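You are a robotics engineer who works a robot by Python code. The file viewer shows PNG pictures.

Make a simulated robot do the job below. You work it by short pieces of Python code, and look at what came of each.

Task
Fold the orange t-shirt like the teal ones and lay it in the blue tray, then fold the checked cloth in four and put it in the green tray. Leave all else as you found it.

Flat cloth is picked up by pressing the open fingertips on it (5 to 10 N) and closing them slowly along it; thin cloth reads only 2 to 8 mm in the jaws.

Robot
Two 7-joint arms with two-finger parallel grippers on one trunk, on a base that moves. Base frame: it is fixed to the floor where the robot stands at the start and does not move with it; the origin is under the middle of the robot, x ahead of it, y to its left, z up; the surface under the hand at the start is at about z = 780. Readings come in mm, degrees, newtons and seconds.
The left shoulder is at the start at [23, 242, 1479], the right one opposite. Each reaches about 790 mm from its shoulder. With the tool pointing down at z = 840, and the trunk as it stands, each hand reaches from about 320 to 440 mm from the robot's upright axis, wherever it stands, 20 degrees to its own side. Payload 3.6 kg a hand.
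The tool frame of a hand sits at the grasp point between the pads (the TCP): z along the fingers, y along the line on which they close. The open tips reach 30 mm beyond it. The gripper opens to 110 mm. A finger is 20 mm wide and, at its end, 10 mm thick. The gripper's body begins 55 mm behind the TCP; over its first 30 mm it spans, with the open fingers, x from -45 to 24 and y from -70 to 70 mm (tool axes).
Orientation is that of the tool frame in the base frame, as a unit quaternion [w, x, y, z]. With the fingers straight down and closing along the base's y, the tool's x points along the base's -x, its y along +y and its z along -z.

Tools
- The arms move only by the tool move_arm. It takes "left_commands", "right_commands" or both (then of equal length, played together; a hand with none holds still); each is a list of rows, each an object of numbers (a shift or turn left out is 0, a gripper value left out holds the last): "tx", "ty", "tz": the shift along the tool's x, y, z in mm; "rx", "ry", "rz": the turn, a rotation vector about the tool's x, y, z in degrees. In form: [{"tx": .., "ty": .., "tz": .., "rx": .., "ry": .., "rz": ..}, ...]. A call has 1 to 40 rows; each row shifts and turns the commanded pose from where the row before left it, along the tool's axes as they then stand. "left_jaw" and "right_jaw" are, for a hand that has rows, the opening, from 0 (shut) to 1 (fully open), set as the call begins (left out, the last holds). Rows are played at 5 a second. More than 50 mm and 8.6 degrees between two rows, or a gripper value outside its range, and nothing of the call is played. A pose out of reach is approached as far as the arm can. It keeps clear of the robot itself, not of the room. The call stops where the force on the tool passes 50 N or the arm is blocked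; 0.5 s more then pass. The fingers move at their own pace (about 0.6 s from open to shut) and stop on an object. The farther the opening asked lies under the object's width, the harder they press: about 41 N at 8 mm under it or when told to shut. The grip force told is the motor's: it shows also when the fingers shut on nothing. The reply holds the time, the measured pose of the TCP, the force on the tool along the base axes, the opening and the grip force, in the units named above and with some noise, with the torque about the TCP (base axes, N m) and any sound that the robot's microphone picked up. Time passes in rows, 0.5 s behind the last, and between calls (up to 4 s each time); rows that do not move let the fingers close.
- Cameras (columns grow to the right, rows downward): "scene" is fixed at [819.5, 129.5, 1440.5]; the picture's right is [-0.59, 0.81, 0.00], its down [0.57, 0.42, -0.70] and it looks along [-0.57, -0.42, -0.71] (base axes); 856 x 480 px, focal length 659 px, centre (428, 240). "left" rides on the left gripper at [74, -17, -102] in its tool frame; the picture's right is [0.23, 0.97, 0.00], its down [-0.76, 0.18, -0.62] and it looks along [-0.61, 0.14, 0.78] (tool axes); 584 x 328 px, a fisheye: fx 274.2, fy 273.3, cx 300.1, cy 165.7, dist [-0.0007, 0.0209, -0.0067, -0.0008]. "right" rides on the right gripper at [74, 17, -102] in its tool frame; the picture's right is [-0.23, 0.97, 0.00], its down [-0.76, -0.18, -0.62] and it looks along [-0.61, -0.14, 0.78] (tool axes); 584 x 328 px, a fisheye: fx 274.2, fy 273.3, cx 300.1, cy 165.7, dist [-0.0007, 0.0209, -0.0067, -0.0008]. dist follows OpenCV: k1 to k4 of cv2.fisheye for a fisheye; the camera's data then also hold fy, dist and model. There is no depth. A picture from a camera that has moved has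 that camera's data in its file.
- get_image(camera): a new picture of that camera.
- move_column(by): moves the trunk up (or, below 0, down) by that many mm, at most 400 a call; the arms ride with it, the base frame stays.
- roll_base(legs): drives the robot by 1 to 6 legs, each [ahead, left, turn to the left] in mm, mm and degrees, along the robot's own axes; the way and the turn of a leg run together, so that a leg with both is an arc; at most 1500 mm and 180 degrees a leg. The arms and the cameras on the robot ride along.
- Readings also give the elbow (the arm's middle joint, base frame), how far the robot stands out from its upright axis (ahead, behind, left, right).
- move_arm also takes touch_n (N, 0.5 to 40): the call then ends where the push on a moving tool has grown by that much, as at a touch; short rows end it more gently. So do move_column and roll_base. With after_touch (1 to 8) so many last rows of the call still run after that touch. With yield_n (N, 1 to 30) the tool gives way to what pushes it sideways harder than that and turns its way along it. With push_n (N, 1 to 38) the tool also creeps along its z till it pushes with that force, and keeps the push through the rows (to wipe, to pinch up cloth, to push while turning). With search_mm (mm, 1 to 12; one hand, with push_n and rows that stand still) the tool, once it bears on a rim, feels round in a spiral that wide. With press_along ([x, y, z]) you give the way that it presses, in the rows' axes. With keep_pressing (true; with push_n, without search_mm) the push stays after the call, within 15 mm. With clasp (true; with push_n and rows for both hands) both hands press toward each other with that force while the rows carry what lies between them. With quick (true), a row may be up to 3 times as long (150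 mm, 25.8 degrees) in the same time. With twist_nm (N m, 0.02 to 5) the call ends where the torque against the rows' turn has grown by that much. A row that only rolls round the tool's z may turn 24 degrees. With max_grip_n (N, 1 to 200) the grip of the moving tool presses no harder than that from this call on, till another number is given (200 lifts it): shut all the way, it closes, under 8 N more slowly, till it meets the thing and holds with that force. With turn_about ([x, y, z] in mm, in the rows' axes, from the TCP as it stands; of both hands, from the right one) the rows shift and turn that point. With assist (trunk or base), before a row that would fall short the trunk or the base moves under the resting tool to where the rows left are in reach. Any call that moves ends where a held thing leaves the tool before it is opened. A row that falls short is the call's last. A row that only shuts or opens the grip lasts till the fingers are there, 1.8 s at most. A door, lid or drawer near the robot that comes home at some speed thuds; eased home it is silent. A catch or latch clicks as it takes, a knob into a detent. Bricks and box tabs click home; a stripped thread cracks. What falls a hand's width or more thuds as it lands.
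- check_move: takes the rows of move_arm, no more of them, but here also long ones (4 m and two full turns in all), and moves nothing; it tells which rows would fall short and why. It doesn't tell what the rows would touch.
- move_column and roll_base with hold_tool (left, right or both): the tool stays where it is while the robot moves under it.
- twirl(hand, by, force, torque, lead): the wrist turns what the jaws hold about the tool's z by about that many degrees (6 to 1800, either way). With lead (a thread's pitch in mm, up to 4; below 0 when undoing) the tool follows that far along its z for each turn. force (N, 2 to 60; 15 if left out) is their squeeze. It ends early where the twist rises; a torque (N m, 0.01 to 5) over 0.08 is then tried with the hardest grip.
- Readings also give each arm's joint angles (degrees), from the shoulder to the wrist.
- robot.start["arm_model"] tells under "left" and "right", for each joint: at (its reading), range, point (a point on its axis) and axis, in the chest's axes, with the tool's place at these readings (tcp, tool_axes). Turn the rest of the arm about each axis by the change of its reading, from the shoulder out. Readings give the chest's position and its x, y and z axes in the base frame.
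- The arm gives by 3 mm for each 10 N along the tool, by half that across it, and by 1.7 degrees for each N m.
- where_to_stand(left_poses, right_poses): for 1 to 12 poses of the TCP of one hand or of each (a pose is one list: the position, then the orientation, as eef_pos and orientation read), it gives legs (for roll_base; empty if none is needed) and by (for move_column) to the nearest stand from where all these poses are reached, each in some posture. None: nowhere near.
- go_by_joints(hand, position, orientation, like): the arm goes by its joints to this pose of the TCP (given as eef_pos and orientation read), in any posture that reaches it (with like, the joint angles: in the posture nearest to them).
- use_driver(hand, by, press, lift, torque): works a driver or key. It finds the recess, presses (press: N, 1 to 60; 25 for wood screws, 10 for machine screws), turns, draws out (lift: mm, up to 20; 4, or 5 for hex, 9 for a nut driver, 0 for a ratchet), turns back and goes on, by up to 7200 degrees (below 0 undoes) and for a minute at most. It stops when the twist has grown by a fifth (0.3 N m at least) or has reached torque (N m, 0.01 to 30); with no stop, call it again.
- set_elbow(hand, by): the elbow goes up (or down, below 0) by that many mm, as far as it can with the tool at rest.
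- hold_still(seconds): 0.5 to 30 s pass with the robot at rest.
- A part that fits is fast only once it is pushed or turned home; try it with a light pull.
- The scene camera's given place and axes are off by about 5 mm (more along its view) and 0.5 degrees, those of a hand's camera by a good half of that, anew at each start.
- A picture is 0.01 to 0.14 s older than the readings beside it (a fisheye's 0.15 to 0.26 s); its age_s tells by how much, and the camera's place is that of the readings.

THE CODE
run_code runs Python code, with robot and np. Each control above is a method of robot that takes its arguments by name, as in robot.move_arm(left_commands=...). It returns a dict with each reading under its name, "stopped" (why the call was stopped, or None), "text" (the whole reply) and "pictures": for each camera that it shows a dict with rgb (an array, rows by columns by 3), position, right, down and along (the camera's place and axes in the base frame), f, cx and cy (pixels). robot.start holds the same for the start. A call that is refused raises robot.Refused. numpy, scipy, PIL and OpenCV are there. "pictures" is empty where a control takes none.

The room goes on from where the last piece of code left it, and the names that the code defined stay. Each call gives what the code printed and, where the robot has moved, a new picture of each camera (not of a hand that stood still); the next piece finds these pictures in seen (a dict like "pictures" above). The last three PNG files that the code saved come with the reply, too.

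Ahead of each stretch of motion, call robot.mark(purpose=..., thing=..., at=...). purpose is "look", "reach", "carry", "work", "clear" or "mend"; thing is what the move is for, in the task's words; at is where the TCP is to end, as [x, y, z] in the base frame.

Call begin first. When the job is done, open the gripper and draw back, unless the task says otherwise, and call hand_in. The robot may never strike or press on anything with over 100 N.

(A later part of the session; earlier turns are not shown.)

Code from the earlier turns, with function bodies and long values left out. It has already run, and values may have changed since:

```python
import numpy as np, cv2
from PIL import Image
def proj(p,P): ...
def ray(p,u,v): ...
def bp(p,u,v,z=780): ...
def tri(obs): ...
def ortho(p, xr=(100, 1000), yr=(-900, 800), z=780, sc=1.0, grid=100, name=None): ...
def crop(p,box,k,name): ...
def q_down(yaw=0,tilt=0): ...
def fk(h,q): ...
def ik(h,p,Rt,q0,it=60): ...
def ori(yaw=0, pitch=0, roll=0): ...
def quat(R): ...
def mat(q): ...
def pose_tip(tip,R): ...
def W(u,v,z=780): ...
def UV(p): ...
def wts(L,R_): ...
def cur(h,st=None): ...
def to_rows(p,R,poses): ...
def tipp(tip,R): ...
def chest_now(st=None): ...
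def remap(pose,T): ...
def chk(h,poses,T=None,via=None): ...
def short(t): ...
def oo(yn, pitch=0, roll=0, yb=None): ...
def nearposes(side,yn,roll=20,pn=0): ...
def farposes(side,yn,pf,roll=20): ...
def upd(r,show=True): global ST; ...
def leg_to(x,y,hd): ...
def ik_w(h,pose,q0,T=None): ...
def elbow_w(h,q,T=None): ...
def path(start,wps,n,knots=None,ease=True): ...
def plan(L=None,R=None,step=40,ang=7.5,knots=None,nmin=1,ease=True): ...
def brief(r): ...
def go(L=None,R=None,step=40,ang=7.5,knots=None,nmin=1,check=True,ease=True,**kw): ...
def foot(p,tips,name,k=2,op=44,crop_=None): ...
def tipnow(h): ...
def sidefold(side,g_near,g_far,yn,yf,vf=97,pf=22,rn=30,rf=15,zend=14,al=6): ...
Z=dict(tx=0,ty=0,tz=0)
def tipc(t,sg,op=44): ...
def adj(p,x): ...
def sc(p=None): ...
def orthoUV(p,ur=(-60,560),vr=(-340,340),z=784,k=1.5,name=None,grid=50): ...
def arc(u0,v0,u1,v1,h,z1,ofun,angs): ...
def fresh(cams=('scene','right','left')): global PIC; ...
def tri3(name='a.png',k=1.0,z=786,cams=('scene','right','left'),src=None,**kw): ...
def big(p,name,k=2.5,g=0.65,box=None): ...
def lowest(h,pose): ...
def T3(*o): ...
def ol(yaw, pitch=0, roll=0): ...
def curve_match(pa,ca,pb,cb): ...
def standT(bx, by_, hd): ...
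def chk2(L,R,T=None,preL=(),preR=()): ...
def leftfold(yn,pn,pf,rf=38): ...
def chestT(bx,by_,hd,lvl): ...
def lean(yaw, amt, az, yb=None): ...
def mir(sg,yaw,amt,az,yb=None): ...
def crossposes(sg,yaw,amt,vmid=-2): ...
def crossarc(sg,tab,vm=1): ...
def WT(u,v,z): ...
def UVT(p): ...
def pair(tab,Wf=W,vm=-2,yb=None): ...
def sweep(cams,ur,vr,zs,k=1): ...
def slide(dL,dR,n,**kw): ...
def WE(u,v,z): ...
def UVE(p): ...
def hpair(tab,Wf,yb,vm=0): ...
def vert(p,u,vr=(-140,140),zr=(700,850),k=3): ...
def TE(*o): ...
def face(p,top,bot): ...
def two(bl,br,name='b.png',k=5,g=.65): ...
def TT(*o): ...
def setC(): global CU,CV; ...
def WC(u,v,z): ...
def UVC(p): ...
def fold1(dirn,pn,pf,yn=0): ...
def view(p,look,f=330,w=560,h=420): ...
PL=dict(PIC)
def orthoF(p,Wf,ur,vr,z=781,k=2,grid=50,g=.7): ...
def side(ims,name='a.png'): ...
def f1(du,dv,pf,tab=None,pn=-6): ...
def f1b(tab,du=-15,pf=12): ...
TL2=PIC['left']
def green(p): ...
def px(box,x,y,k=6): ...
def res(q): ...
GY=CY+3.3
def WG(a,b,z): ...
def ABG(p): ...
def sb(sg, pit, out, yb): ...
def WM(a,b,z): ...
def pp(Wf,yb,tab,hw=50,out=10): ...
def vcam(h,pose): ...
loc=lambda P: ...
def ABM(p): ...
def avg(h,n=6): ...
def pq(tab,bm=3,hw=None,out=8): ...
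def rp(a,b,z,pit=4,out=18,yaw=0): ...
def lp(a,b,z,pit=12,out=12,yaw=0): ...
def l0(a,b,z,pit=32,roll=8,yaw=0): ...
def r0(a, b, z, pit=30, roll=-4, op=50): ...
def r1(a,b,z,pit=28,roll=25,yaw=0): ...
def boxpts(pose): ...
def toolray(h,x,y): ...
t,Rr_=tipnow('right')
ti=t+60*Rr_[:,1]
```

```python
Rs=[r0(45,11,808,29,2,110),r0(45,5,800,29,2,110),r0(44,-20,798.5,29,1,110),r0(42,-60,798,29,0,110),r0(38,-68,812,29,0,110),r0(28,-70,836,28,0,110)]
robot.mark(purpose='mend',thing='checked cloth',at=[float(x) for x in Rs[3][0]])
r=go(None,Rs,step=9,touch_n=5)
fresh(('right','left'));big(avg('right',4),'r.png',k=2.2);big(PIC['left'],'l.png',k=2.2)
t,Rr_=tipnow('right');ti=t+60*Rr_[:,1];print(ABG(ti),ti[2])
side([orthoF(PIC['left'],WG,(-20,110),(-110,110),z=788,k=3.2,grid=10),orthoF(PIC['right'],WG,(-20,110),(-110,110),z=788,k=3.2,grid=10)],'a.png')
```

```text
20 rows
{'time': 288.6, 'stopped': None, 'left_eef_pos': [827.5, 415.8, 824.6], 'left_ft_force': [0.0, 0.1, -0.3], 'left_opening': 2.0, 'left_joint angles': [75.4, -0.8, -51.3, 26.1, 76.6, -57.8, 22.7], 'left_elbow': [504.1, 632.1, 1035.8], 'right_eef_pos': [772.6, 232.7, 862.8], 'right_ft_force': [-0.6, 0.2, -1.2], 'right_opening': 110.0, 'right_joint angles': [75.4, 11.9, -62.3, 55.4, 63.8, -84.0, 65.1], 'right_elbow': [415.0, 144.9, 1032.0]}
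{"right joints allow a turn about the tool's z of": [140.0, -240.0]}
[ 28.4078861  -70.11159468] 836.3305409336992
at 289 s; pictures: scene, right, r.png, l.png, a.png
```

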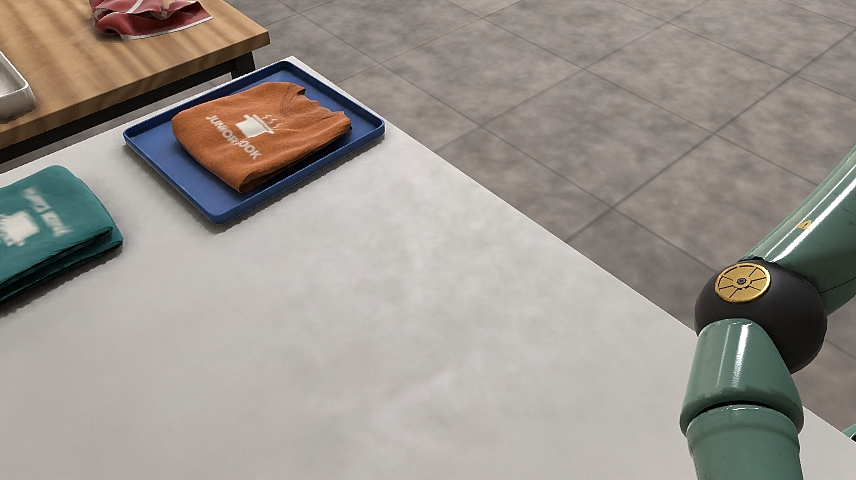

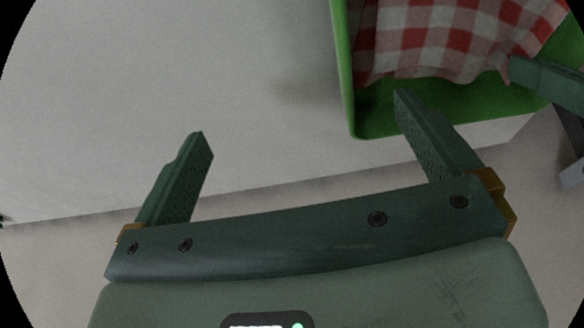

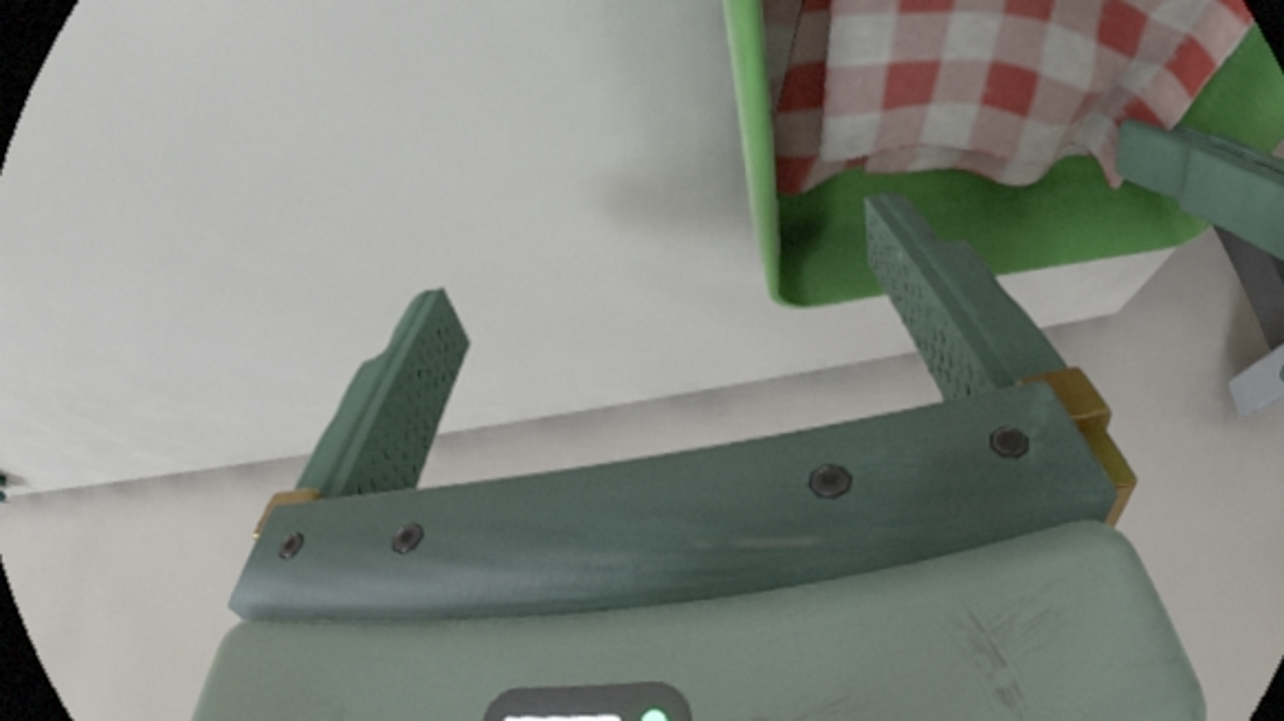

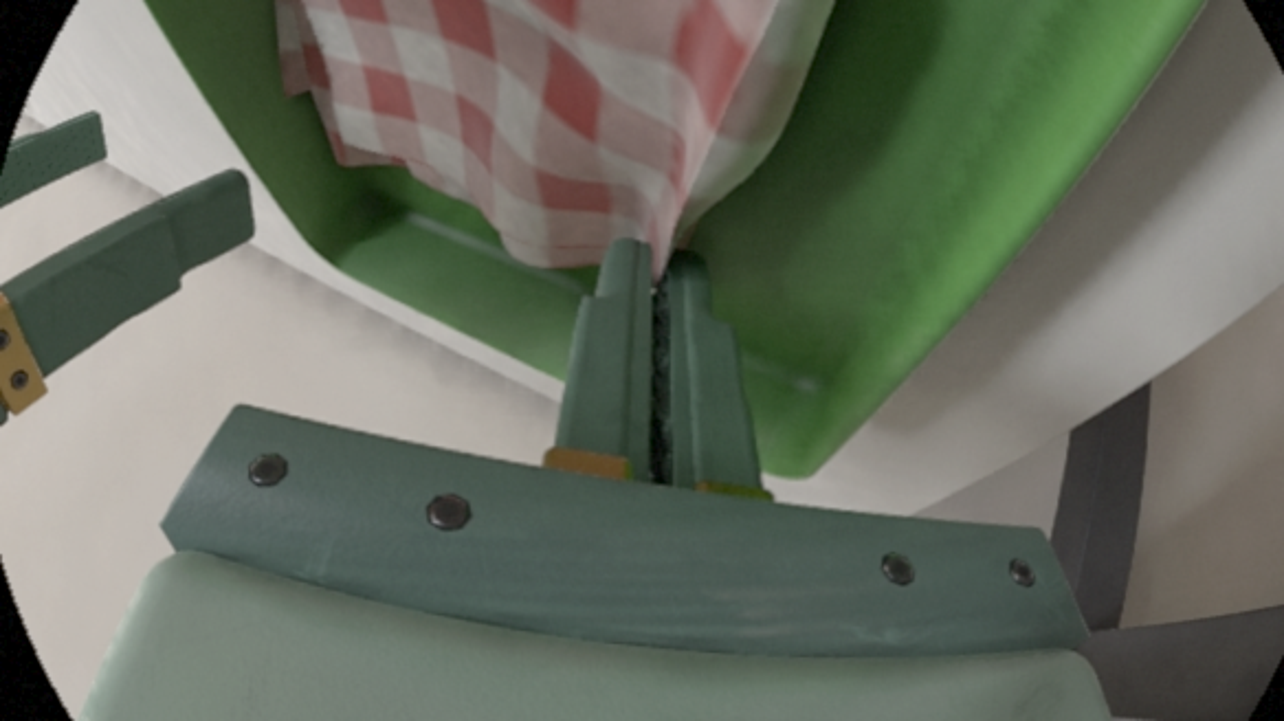

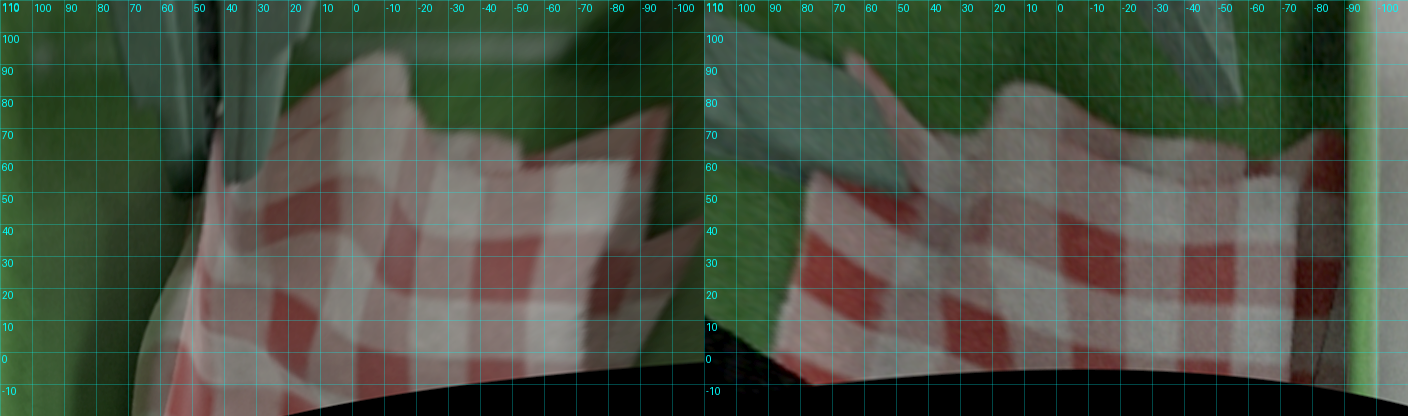

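```python
robot.mark(purpose='mend',thing='checked cloth',at=[float(x) for x in r0(36,-29,794,28,-3,110)[0]])
r=go(None,[r0(30,-52,818,28,-2,110),r0(33,-43,800,28,-3,110)],step=14)
r=upd(robot.move_arm(right_commands=[Z]*6,push_n=4.5),False);brief(r)
t,Rr_=tipnow('right');ti=t+60*Rr_[:,1];a_,b_=ABG(ti);print(a_,b_,ti[2])
if r['right_ft_force'][2]>1.0:
    r=go([l0(47,72,801,31,-10,-3)],[r0(a_+4,b_+15,ti[2]-.2,28,-3,110)],step=4.5,ang=4)
fresh(('right','left'));big(avg('right',4),'r.png',k=2.2);big(PIC['left'],'l.png',k=2.2)
side([orthoF(PIC['left'],WG,(-20,110),(-110,110),z=788,k=3.2,grid=10),orthoF(PIC['right'],WG,(-20,110),(-110,110),z=788,k=3.2,grid=10)],'a.png')
```

```text
4 rows
{'time': 290.0, 'stopped': None, 'left_eef_pos': [827.5, 415.9, 824.7], 'left_ft_force': [0.0, 0.3, -0.4], 'left_opening': 2.0, 'left_joint angles': [75.4, -0.8, -51.3, 26.1, 76.6, -57.8, 22.7], 'left_elbow': [504.1, 632.1, 1035.8], 'right_eef_pos': [783.0, 260.0, 829.4], 'right_ft_force': [-0.5, 0.0, -1.3], 'right_opening': 110.0, 'right_joint angles': [75.8, 3.1, -65.0, 41.8, 58.5, -77.9, 62.7], 'right_elbow': [425.9, 192.0, 1032.0]}
{"right joints allow a turn about the tool's z of": [120.0, -240.0]}
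{'time': 291.7, 'stopped': None, 'left_eef_pos': [826.9, 416.0, 824.9], 'left_ft_force': [-0.1, 0.2, -0.2], 'left_opening': 2.0, 'left_joint angles': [75.3, -0.8, -51.3, 26.0, 76.6, -57.8, 22.7], 'left_elbow': [504.1, 632.1, 1035.8], 'right_eef_pos': [787.2, 258.6, 822.0], 'right_ft_force': [-1.4, -0.3, 2.3], 'right_opening': 110.0, 'right_joint angles': [76.1, 1.4, -64.9, 37.1, 58.0, -74.4, 59.7], 'right_elbow': [428.1, 200.9, 1034.0]}
{'left_mean force': [-0.06, 0.32, -0.3], 'right_mean force': [-0.91, 0.06, 0.01], "right joints allow a turn about the tool's z of": [120.0, -230.0]}
37.63443827087638 -43.07060853199516 792.8593408418519
5 rows
{'time': 293.1, 'stopped': None, 'left_eef_pos': [832.8, 432.5, 827.0], 'left_ft_force': [-0.4, 0.2, -0.6], 'left_opening': 2.0, 'left_joint angles': [75.1, 1.5, -58.7, 34.4, 63.6, -61.0, 43.3], 'left_elbow': [504.9, 641.8, 1031.0], 'right_eef_pos': [794.9, 272.4, 822.0], 'right_ft_force': [-1.1, -0.8, 3.1], 'right_opening': 109.8, 'right_joint angles': [78.1, -3.9, -65.0, 28.0, 57.3, -70.8, 56.5], 'right_elbow': [434.0, 228.9, 1045.0]}
{"left joints allow a turn about the tool's z of": [210.0, -130.0], "right joints allow a turn about the tool's z of": [120.0, -230.0]}
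at 293 s; pictures: scene, right, left, r.png, l.png, a.png
```

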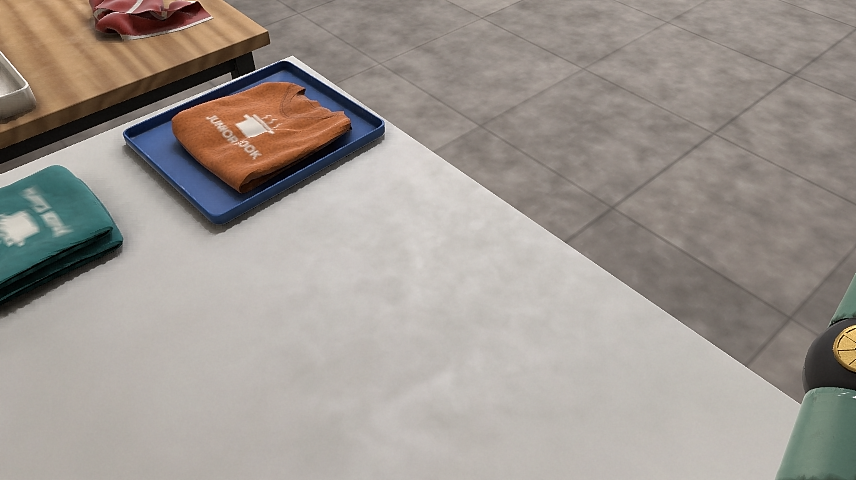

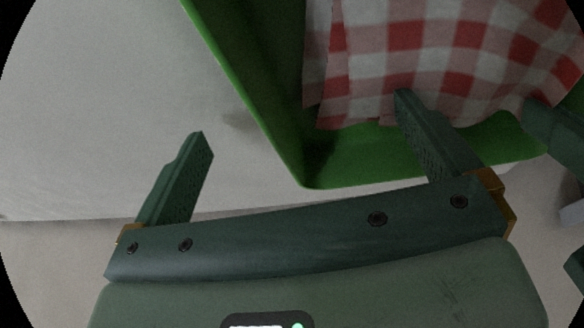

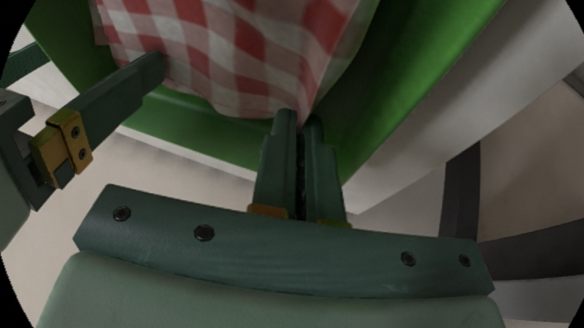

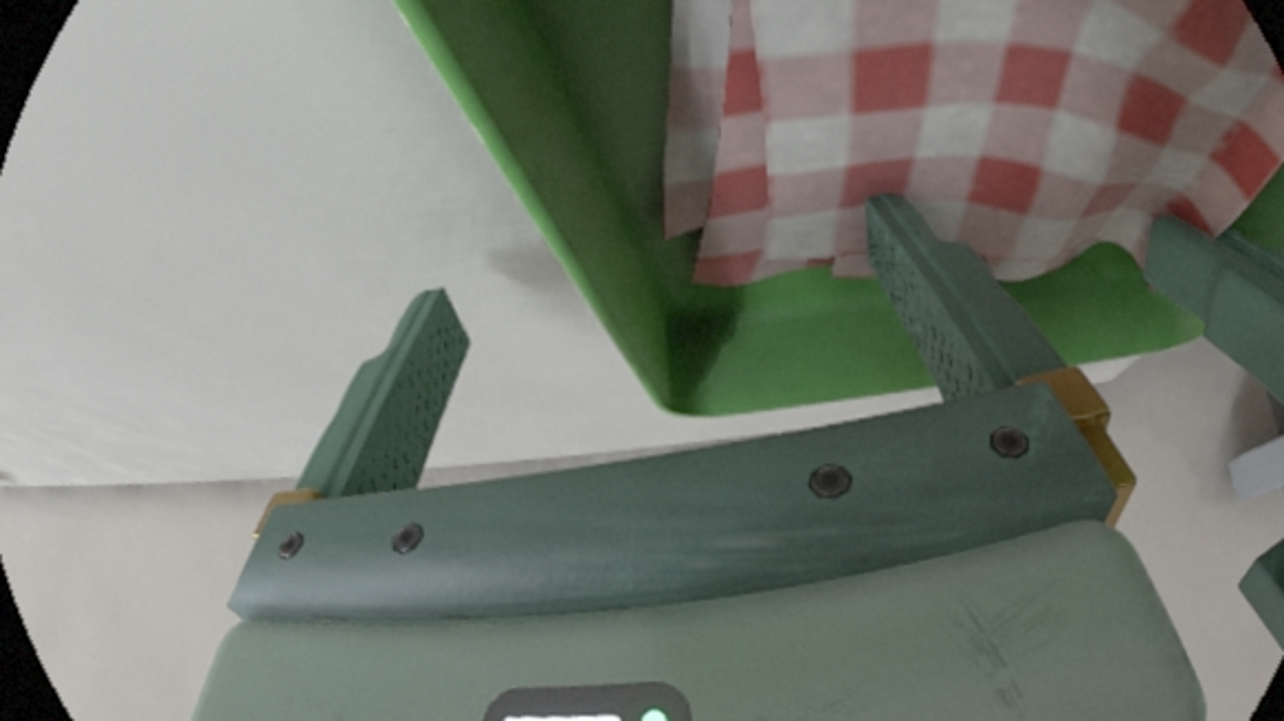

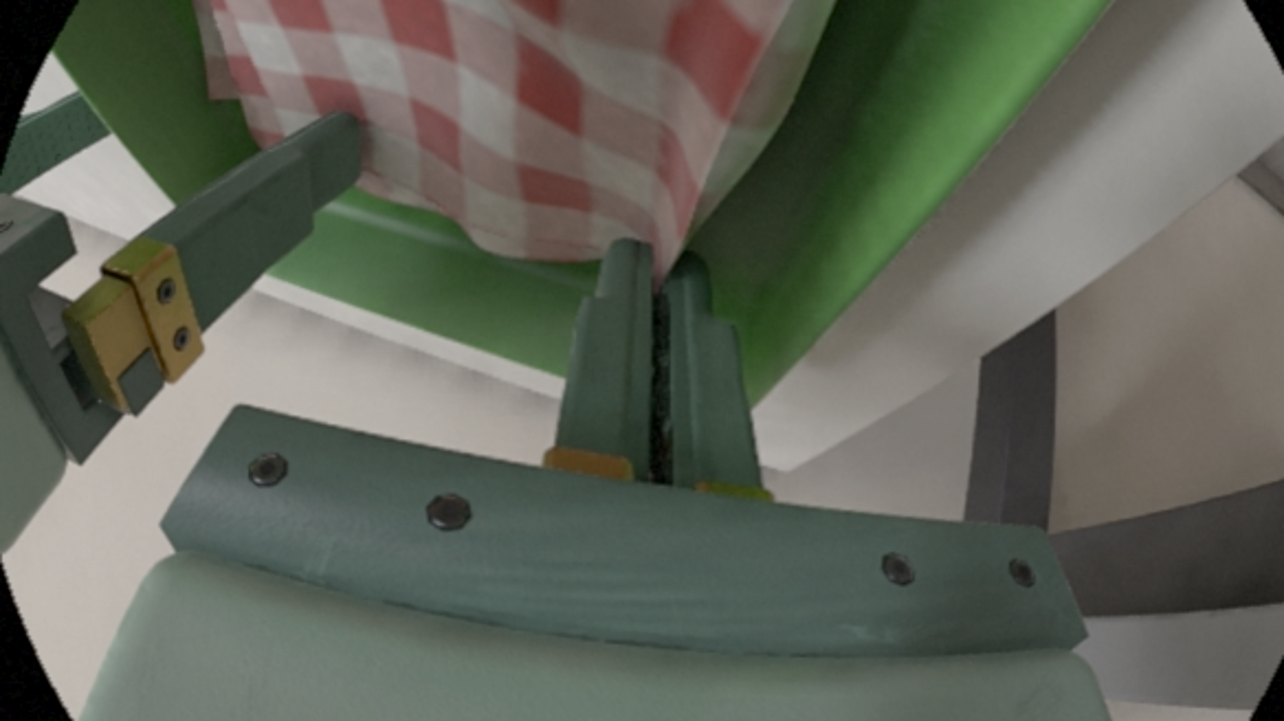

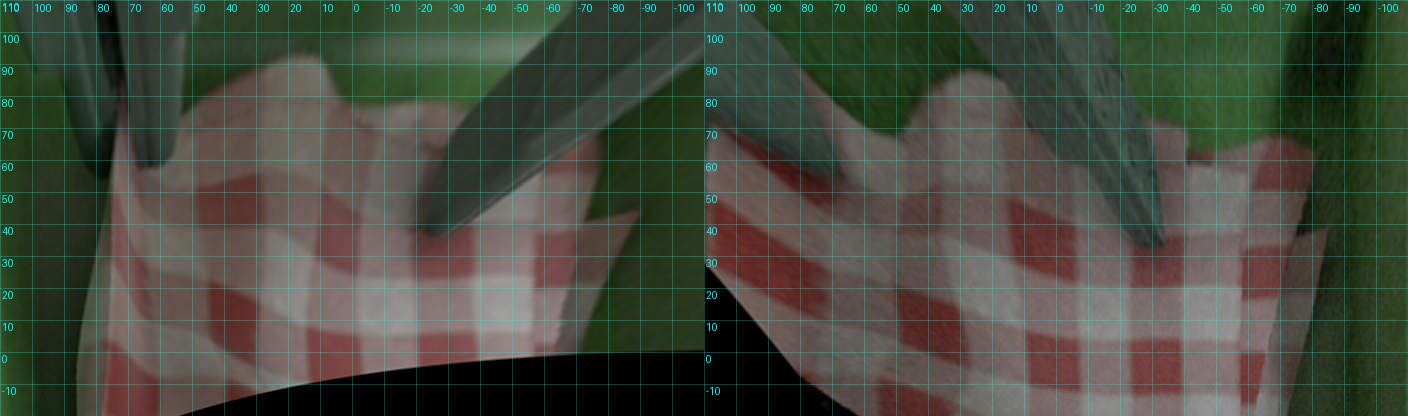

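```python
Ls=[l0(47,73,803,31,-8,-3),l0(43,74,824,31,-4,-2),l0(26,72,858,29,0,0)]
robot.mark(purpose='clear',thing='checked cloth',at=[float(x) for x in Ls[-1][0]])
r=go(Ls,None,step=18,knots=[0,.3,.62,1],nmin=6,ease=False,left_jaw=24/110)
fresh(('right','left'));big(avg('right',4),'r.png',k=2.2);big(PIC['left'],'l.png',k=2.2)
```

```text
7 rows
{'time': 294.9, 'stopped': None, 'left_eef_pos': [812.0, 431.4, 883.5], 'left_ft_force': [-0.6, 0.2, -0.5], 'left_opening': 24.0, 'left_joint angles': [77.8, 3.1, -60.3, 48.7, 61.5, -84.7, 62.7], 'left_elbow': [511.9, 648.9, 1044.9], 'right_eef_pos': [795.0, 272.7, 822.1], 'right_ft_force': [-1.0, -0.8, 2.9], 'right_opening': 109.8, 'right_joint angles': [78.1, -3.9, -65.0, 28.0, 57.2, -70.7, 56.6], 'right_elbow': [434.1, 229.7, 1045.0]}
{"left joints allow a turn about the tool's z of": [240.0, -40.0]}
at 295 s; pictures: scene, left, r.png, l.png
```

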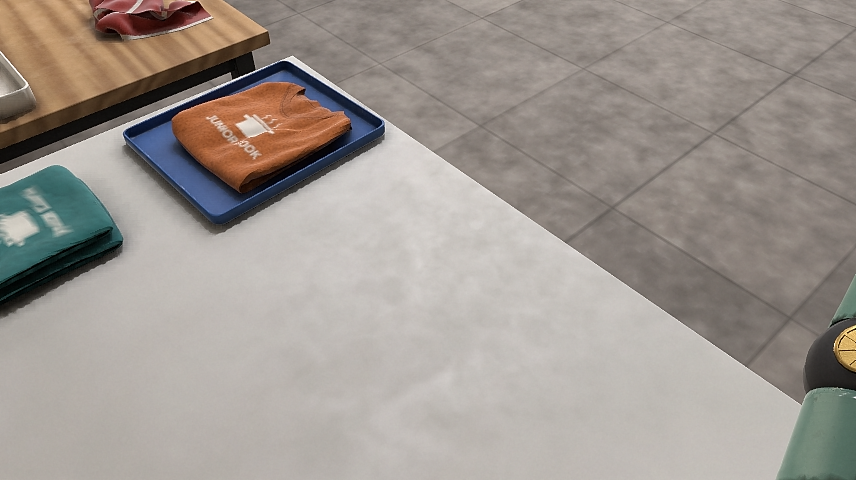

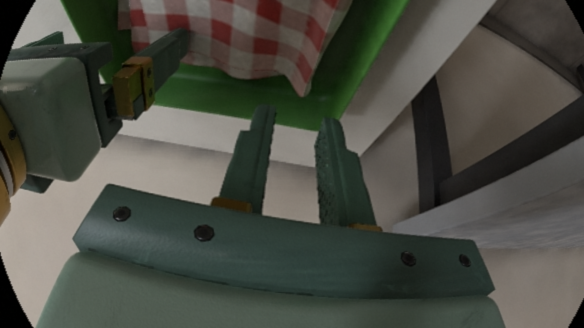

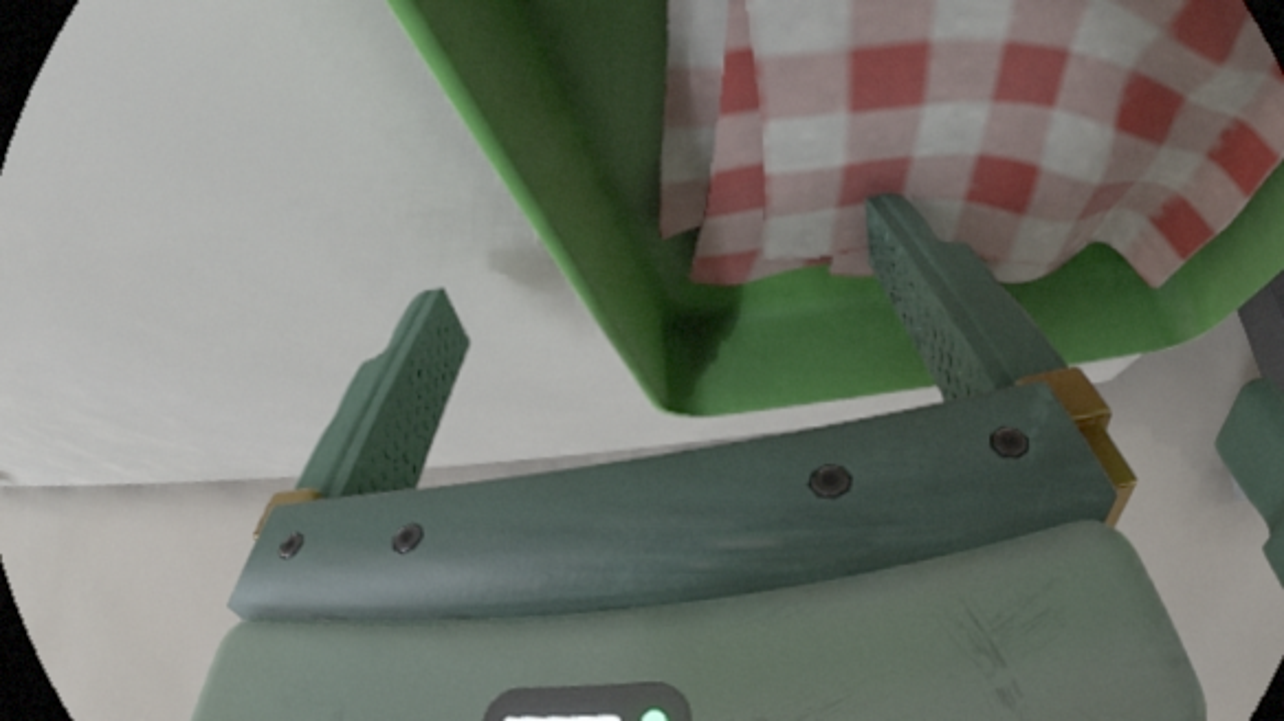

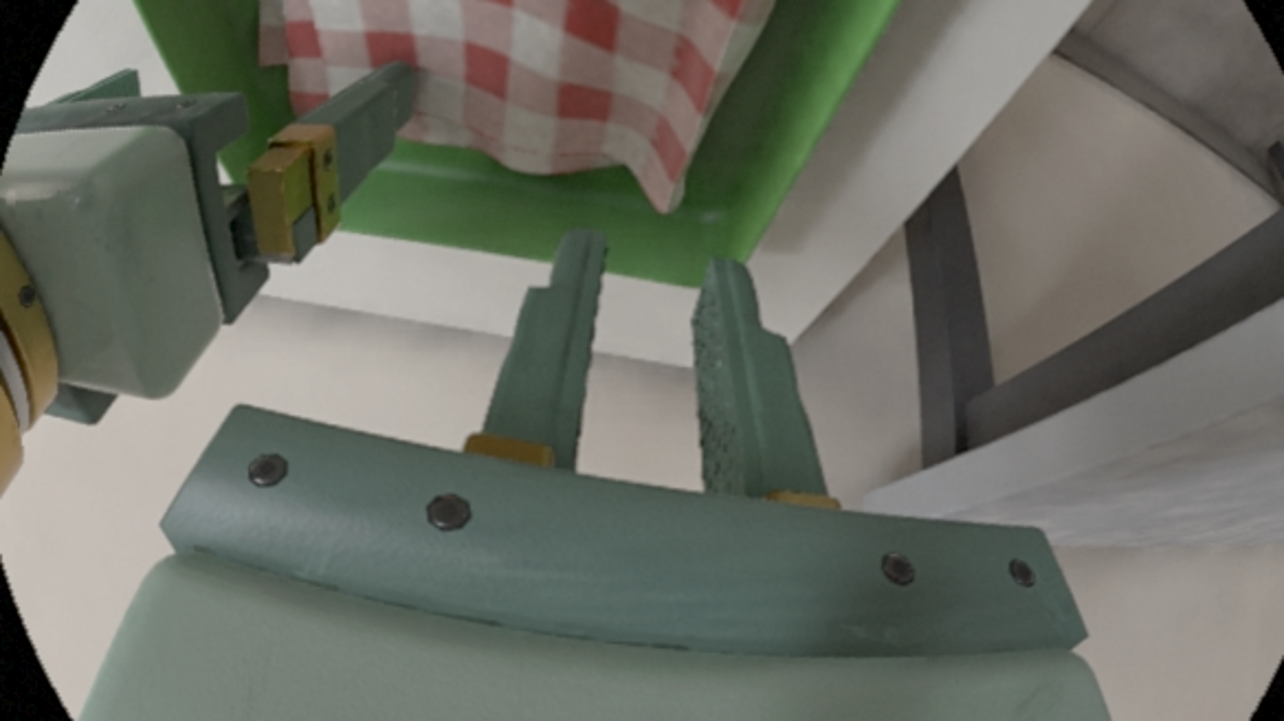

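```python
t,Rr_=tipnow('right')
Ls=[l0(10,74,880,27,0,0),l0(-70,84,925,19,0,0),l0(-175,95,955,10,0,0)]
Rs=[tipp(t+np.array([-2,0,42]),Rr_),tipp(WG(-60,-95,910),ori(GY,19,0)),tipp(WG(-175,-105,955),ori(GY,10,0))]
print(chk2(Ls,Rs))
robot.mark(purpose='clear',thing='checked cloth',at=[float(x) for x in Ls[-1][0]])
r=go(Ls,Rs,step=32,knots=[0,.24,.62,1],left_jaw=1,right_jaw=1)
fresh();pl,pr=avg('left',5),avg('right',5);big(pl,'l.png',k=2.2);big(pr,'r.png',k=2.2)
for p in(pl,pr):p['rgb']=p['rgb'].astype(np.uint8)
side([orthoF(pl,WG,(-130,150),(-130,130),z=789,k=2.8,grid=20),orthoF(pr,WG,(-130,150),(-130,130),z=789,k=2.8,grid=20)],'a.png')
```

```text
OK
15 rows
{'time': 298.4, 'stopped': None, 'left_eef_pos': [628.6, 492.2, 984.6], 'left_ft_force': [0.0, 0.0, 0.0], 'left_opening': 110.0, 'left_joint angles': [84.9, 25.1, -66.5, 100.8, 117.7, -132.6, 114.8], 'left_elbow': [524.0, 765.9, 1085.0], 'right_eef_pos': [587.2, 299.6, 983.3], 'right_ft_force': [-0.1, -0.2, -0.8], 'right_opening': 110.0, 'right_joint angles': [85.0, 24.8, -67.1, 102.0, 119.3, -135.1, 121.7], 'right_elbow': [401.9, 77.9, 1085.0]}
{"left joints allow a turn about the tool's z of": [300.0, -70.0], "right joints allow a turn about the tool's z of": [60.0, -310.0]}
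at 298 s; pictures: scene, right, left, l.png, r.png, a.png
```

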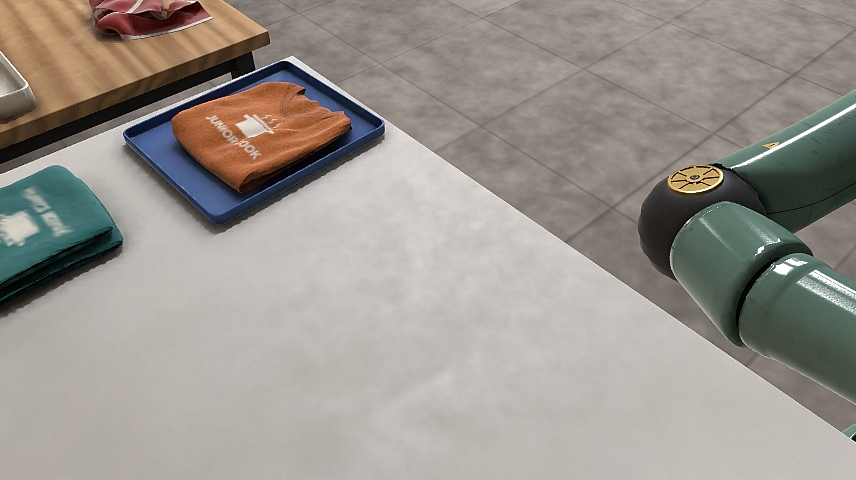

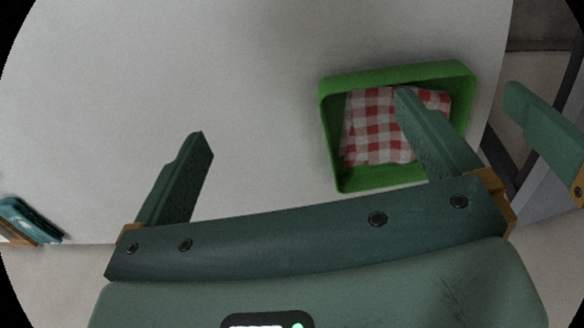

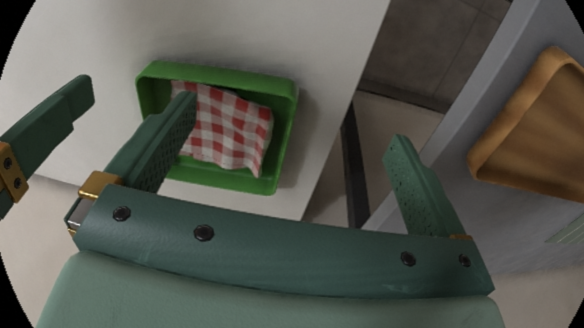

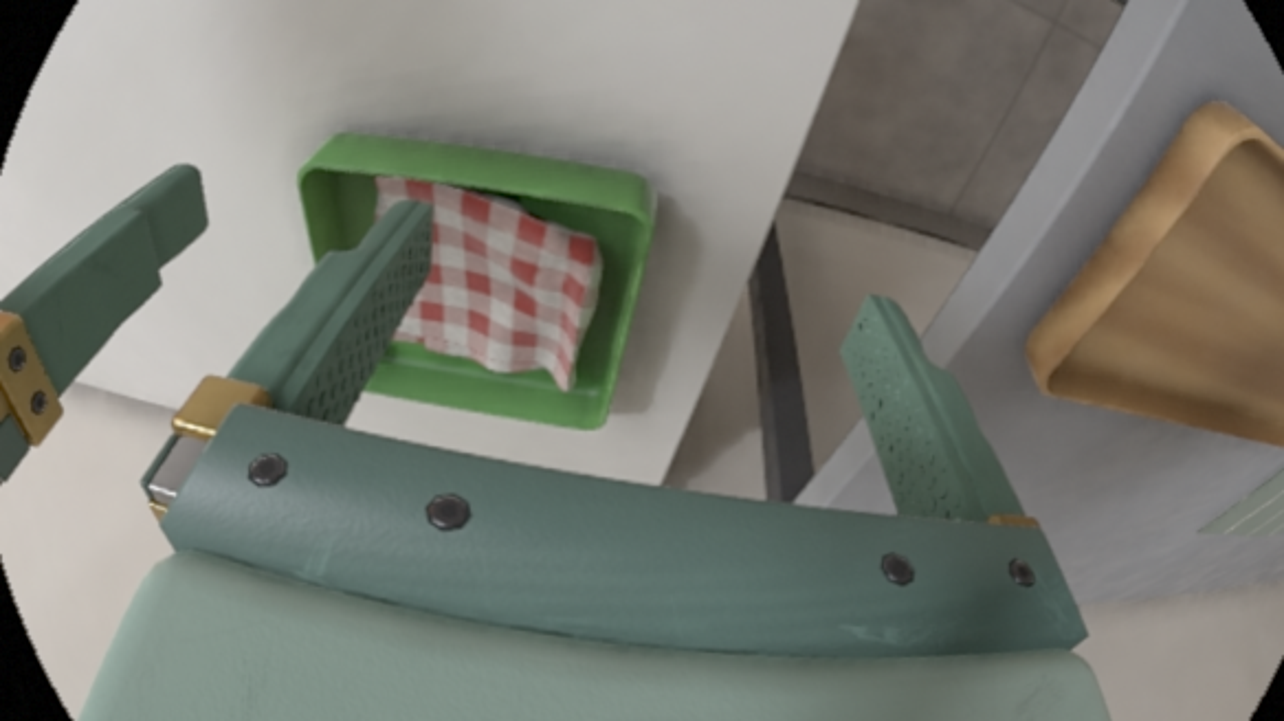

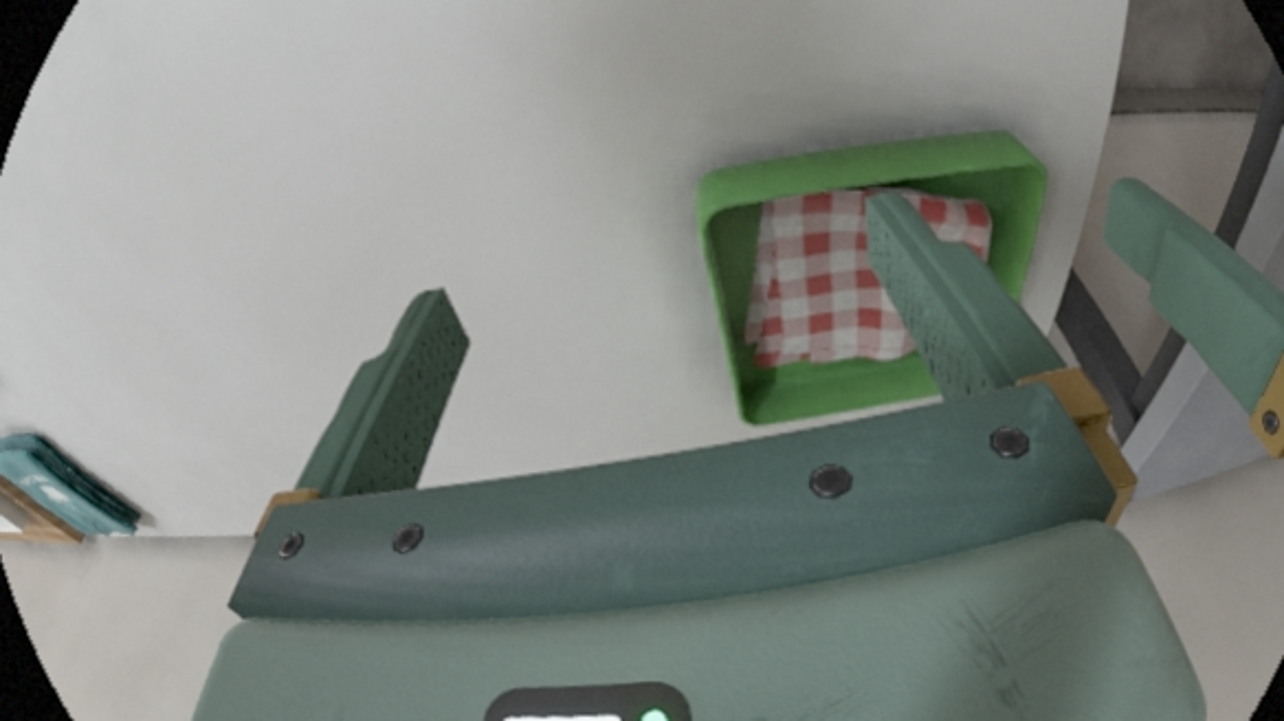

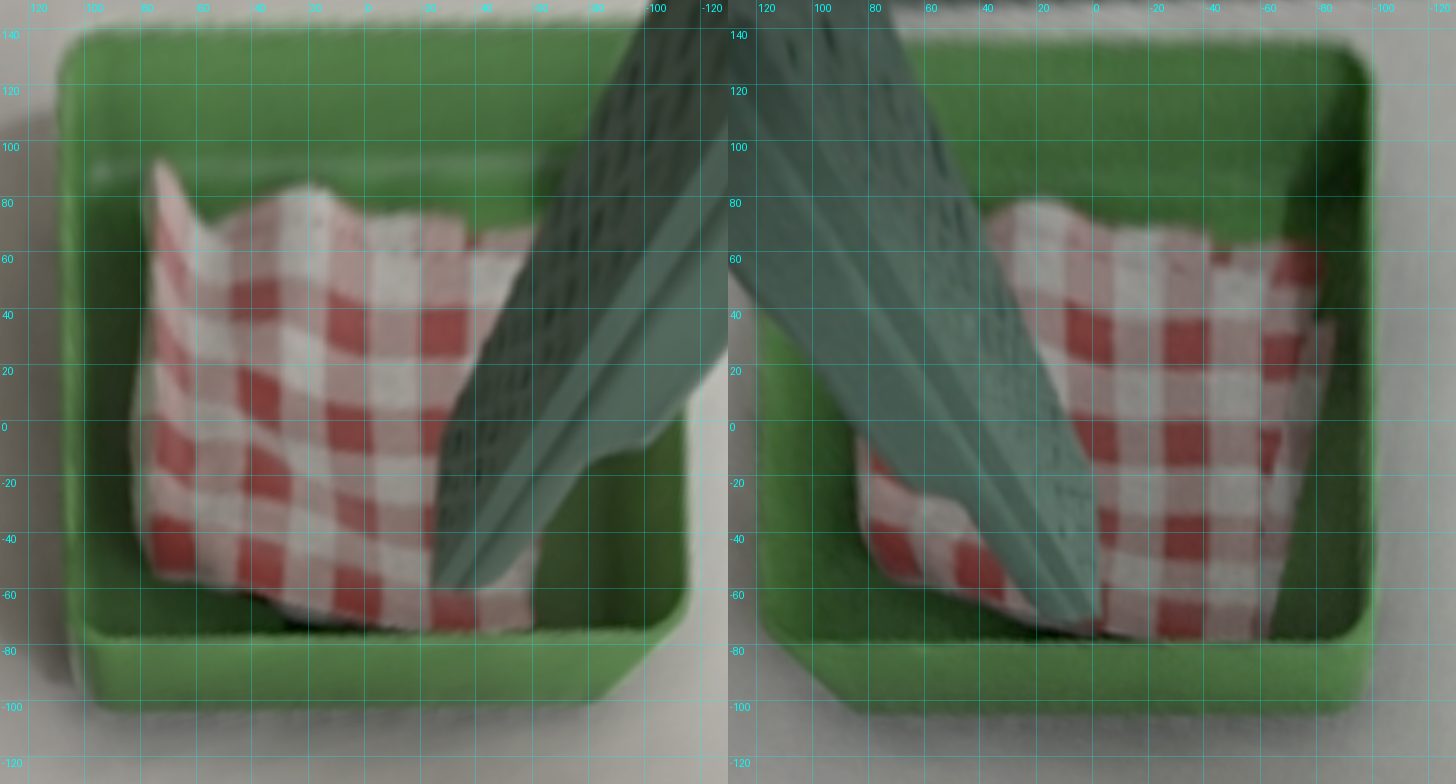

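```python
s0=robot.start['pictures']['scene']['rgb'];s1=PIC['scene']['rgb']
o=Image.new('RGB',(1712,960));o.paste(Image.fromarray(s0),(0,0));o.paste(Image.fromarray(s1),(856,0))
o.paste(Image.fromarray(np.clip(np.abs(s0.astype(int)-s1.astype(int))*3,0,255).astype(np.uint8)),(0,480))
o.paste(Image.fromarray(s1).crop((100,40,400,208)).resize((856,480),Image.BICUBIC),(856,480));o.save('a.png')
Wb=lambda u,v,z:np.array([u,v,z],float)
side([orthoF(p,Wb,(420,1000),(560,960),z=895,k=1.4) for p in(PL['left'],TL2,PIC['left'])],'b.png')
```

```text
at 298 s; pictures: a.png, b.png
```

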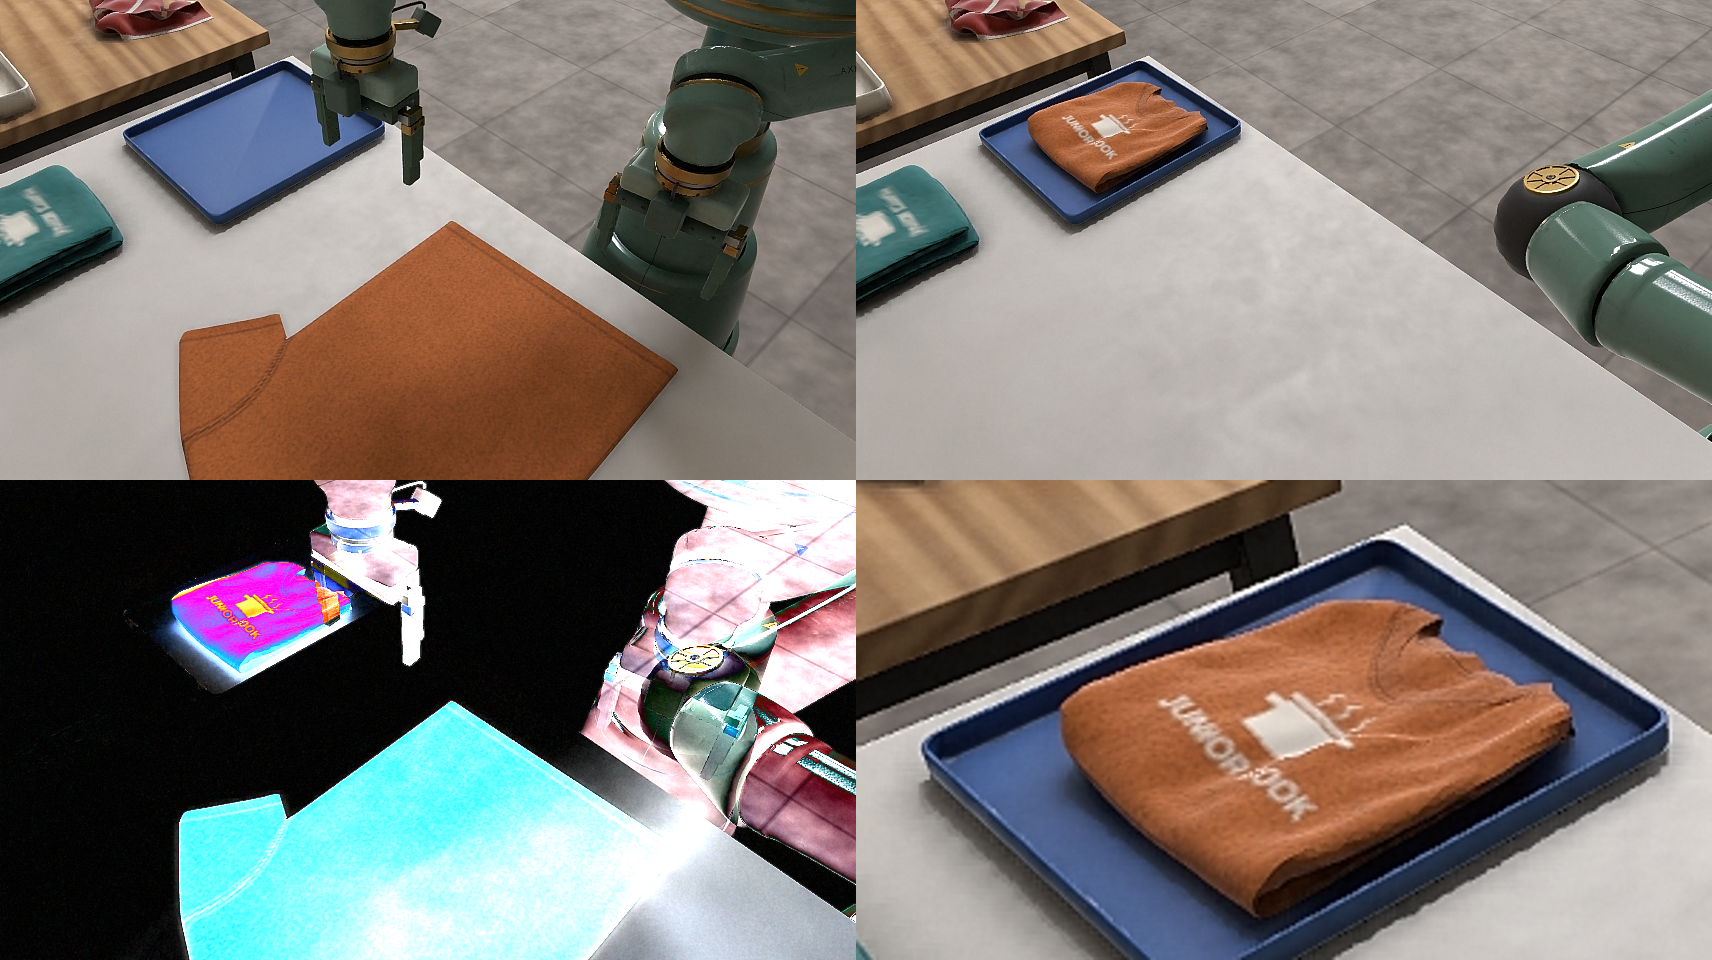

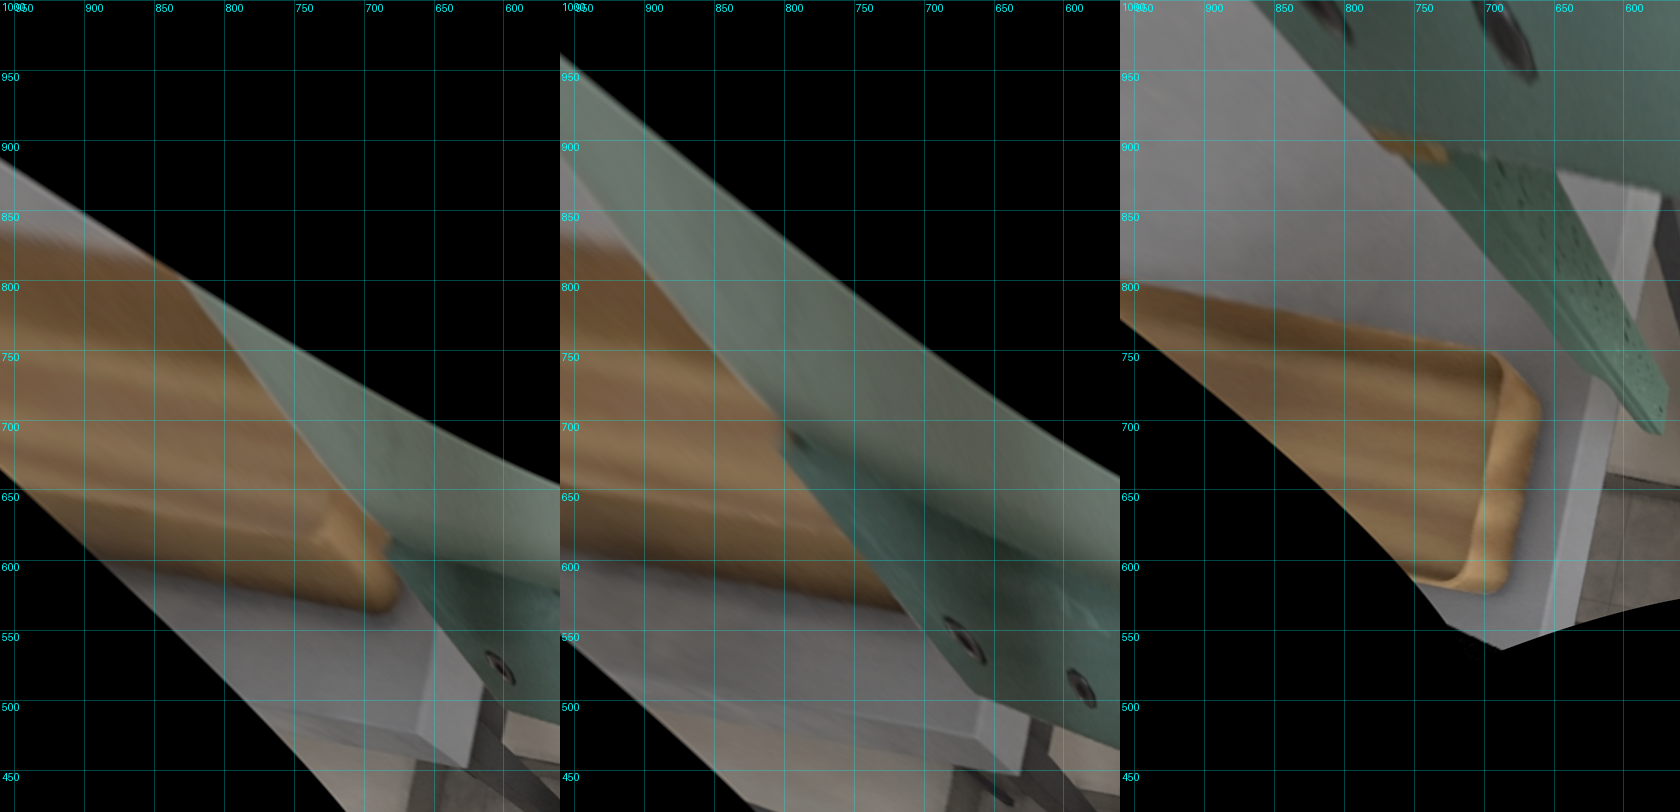

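Request:
hand_in()

```text
Handed in.
```

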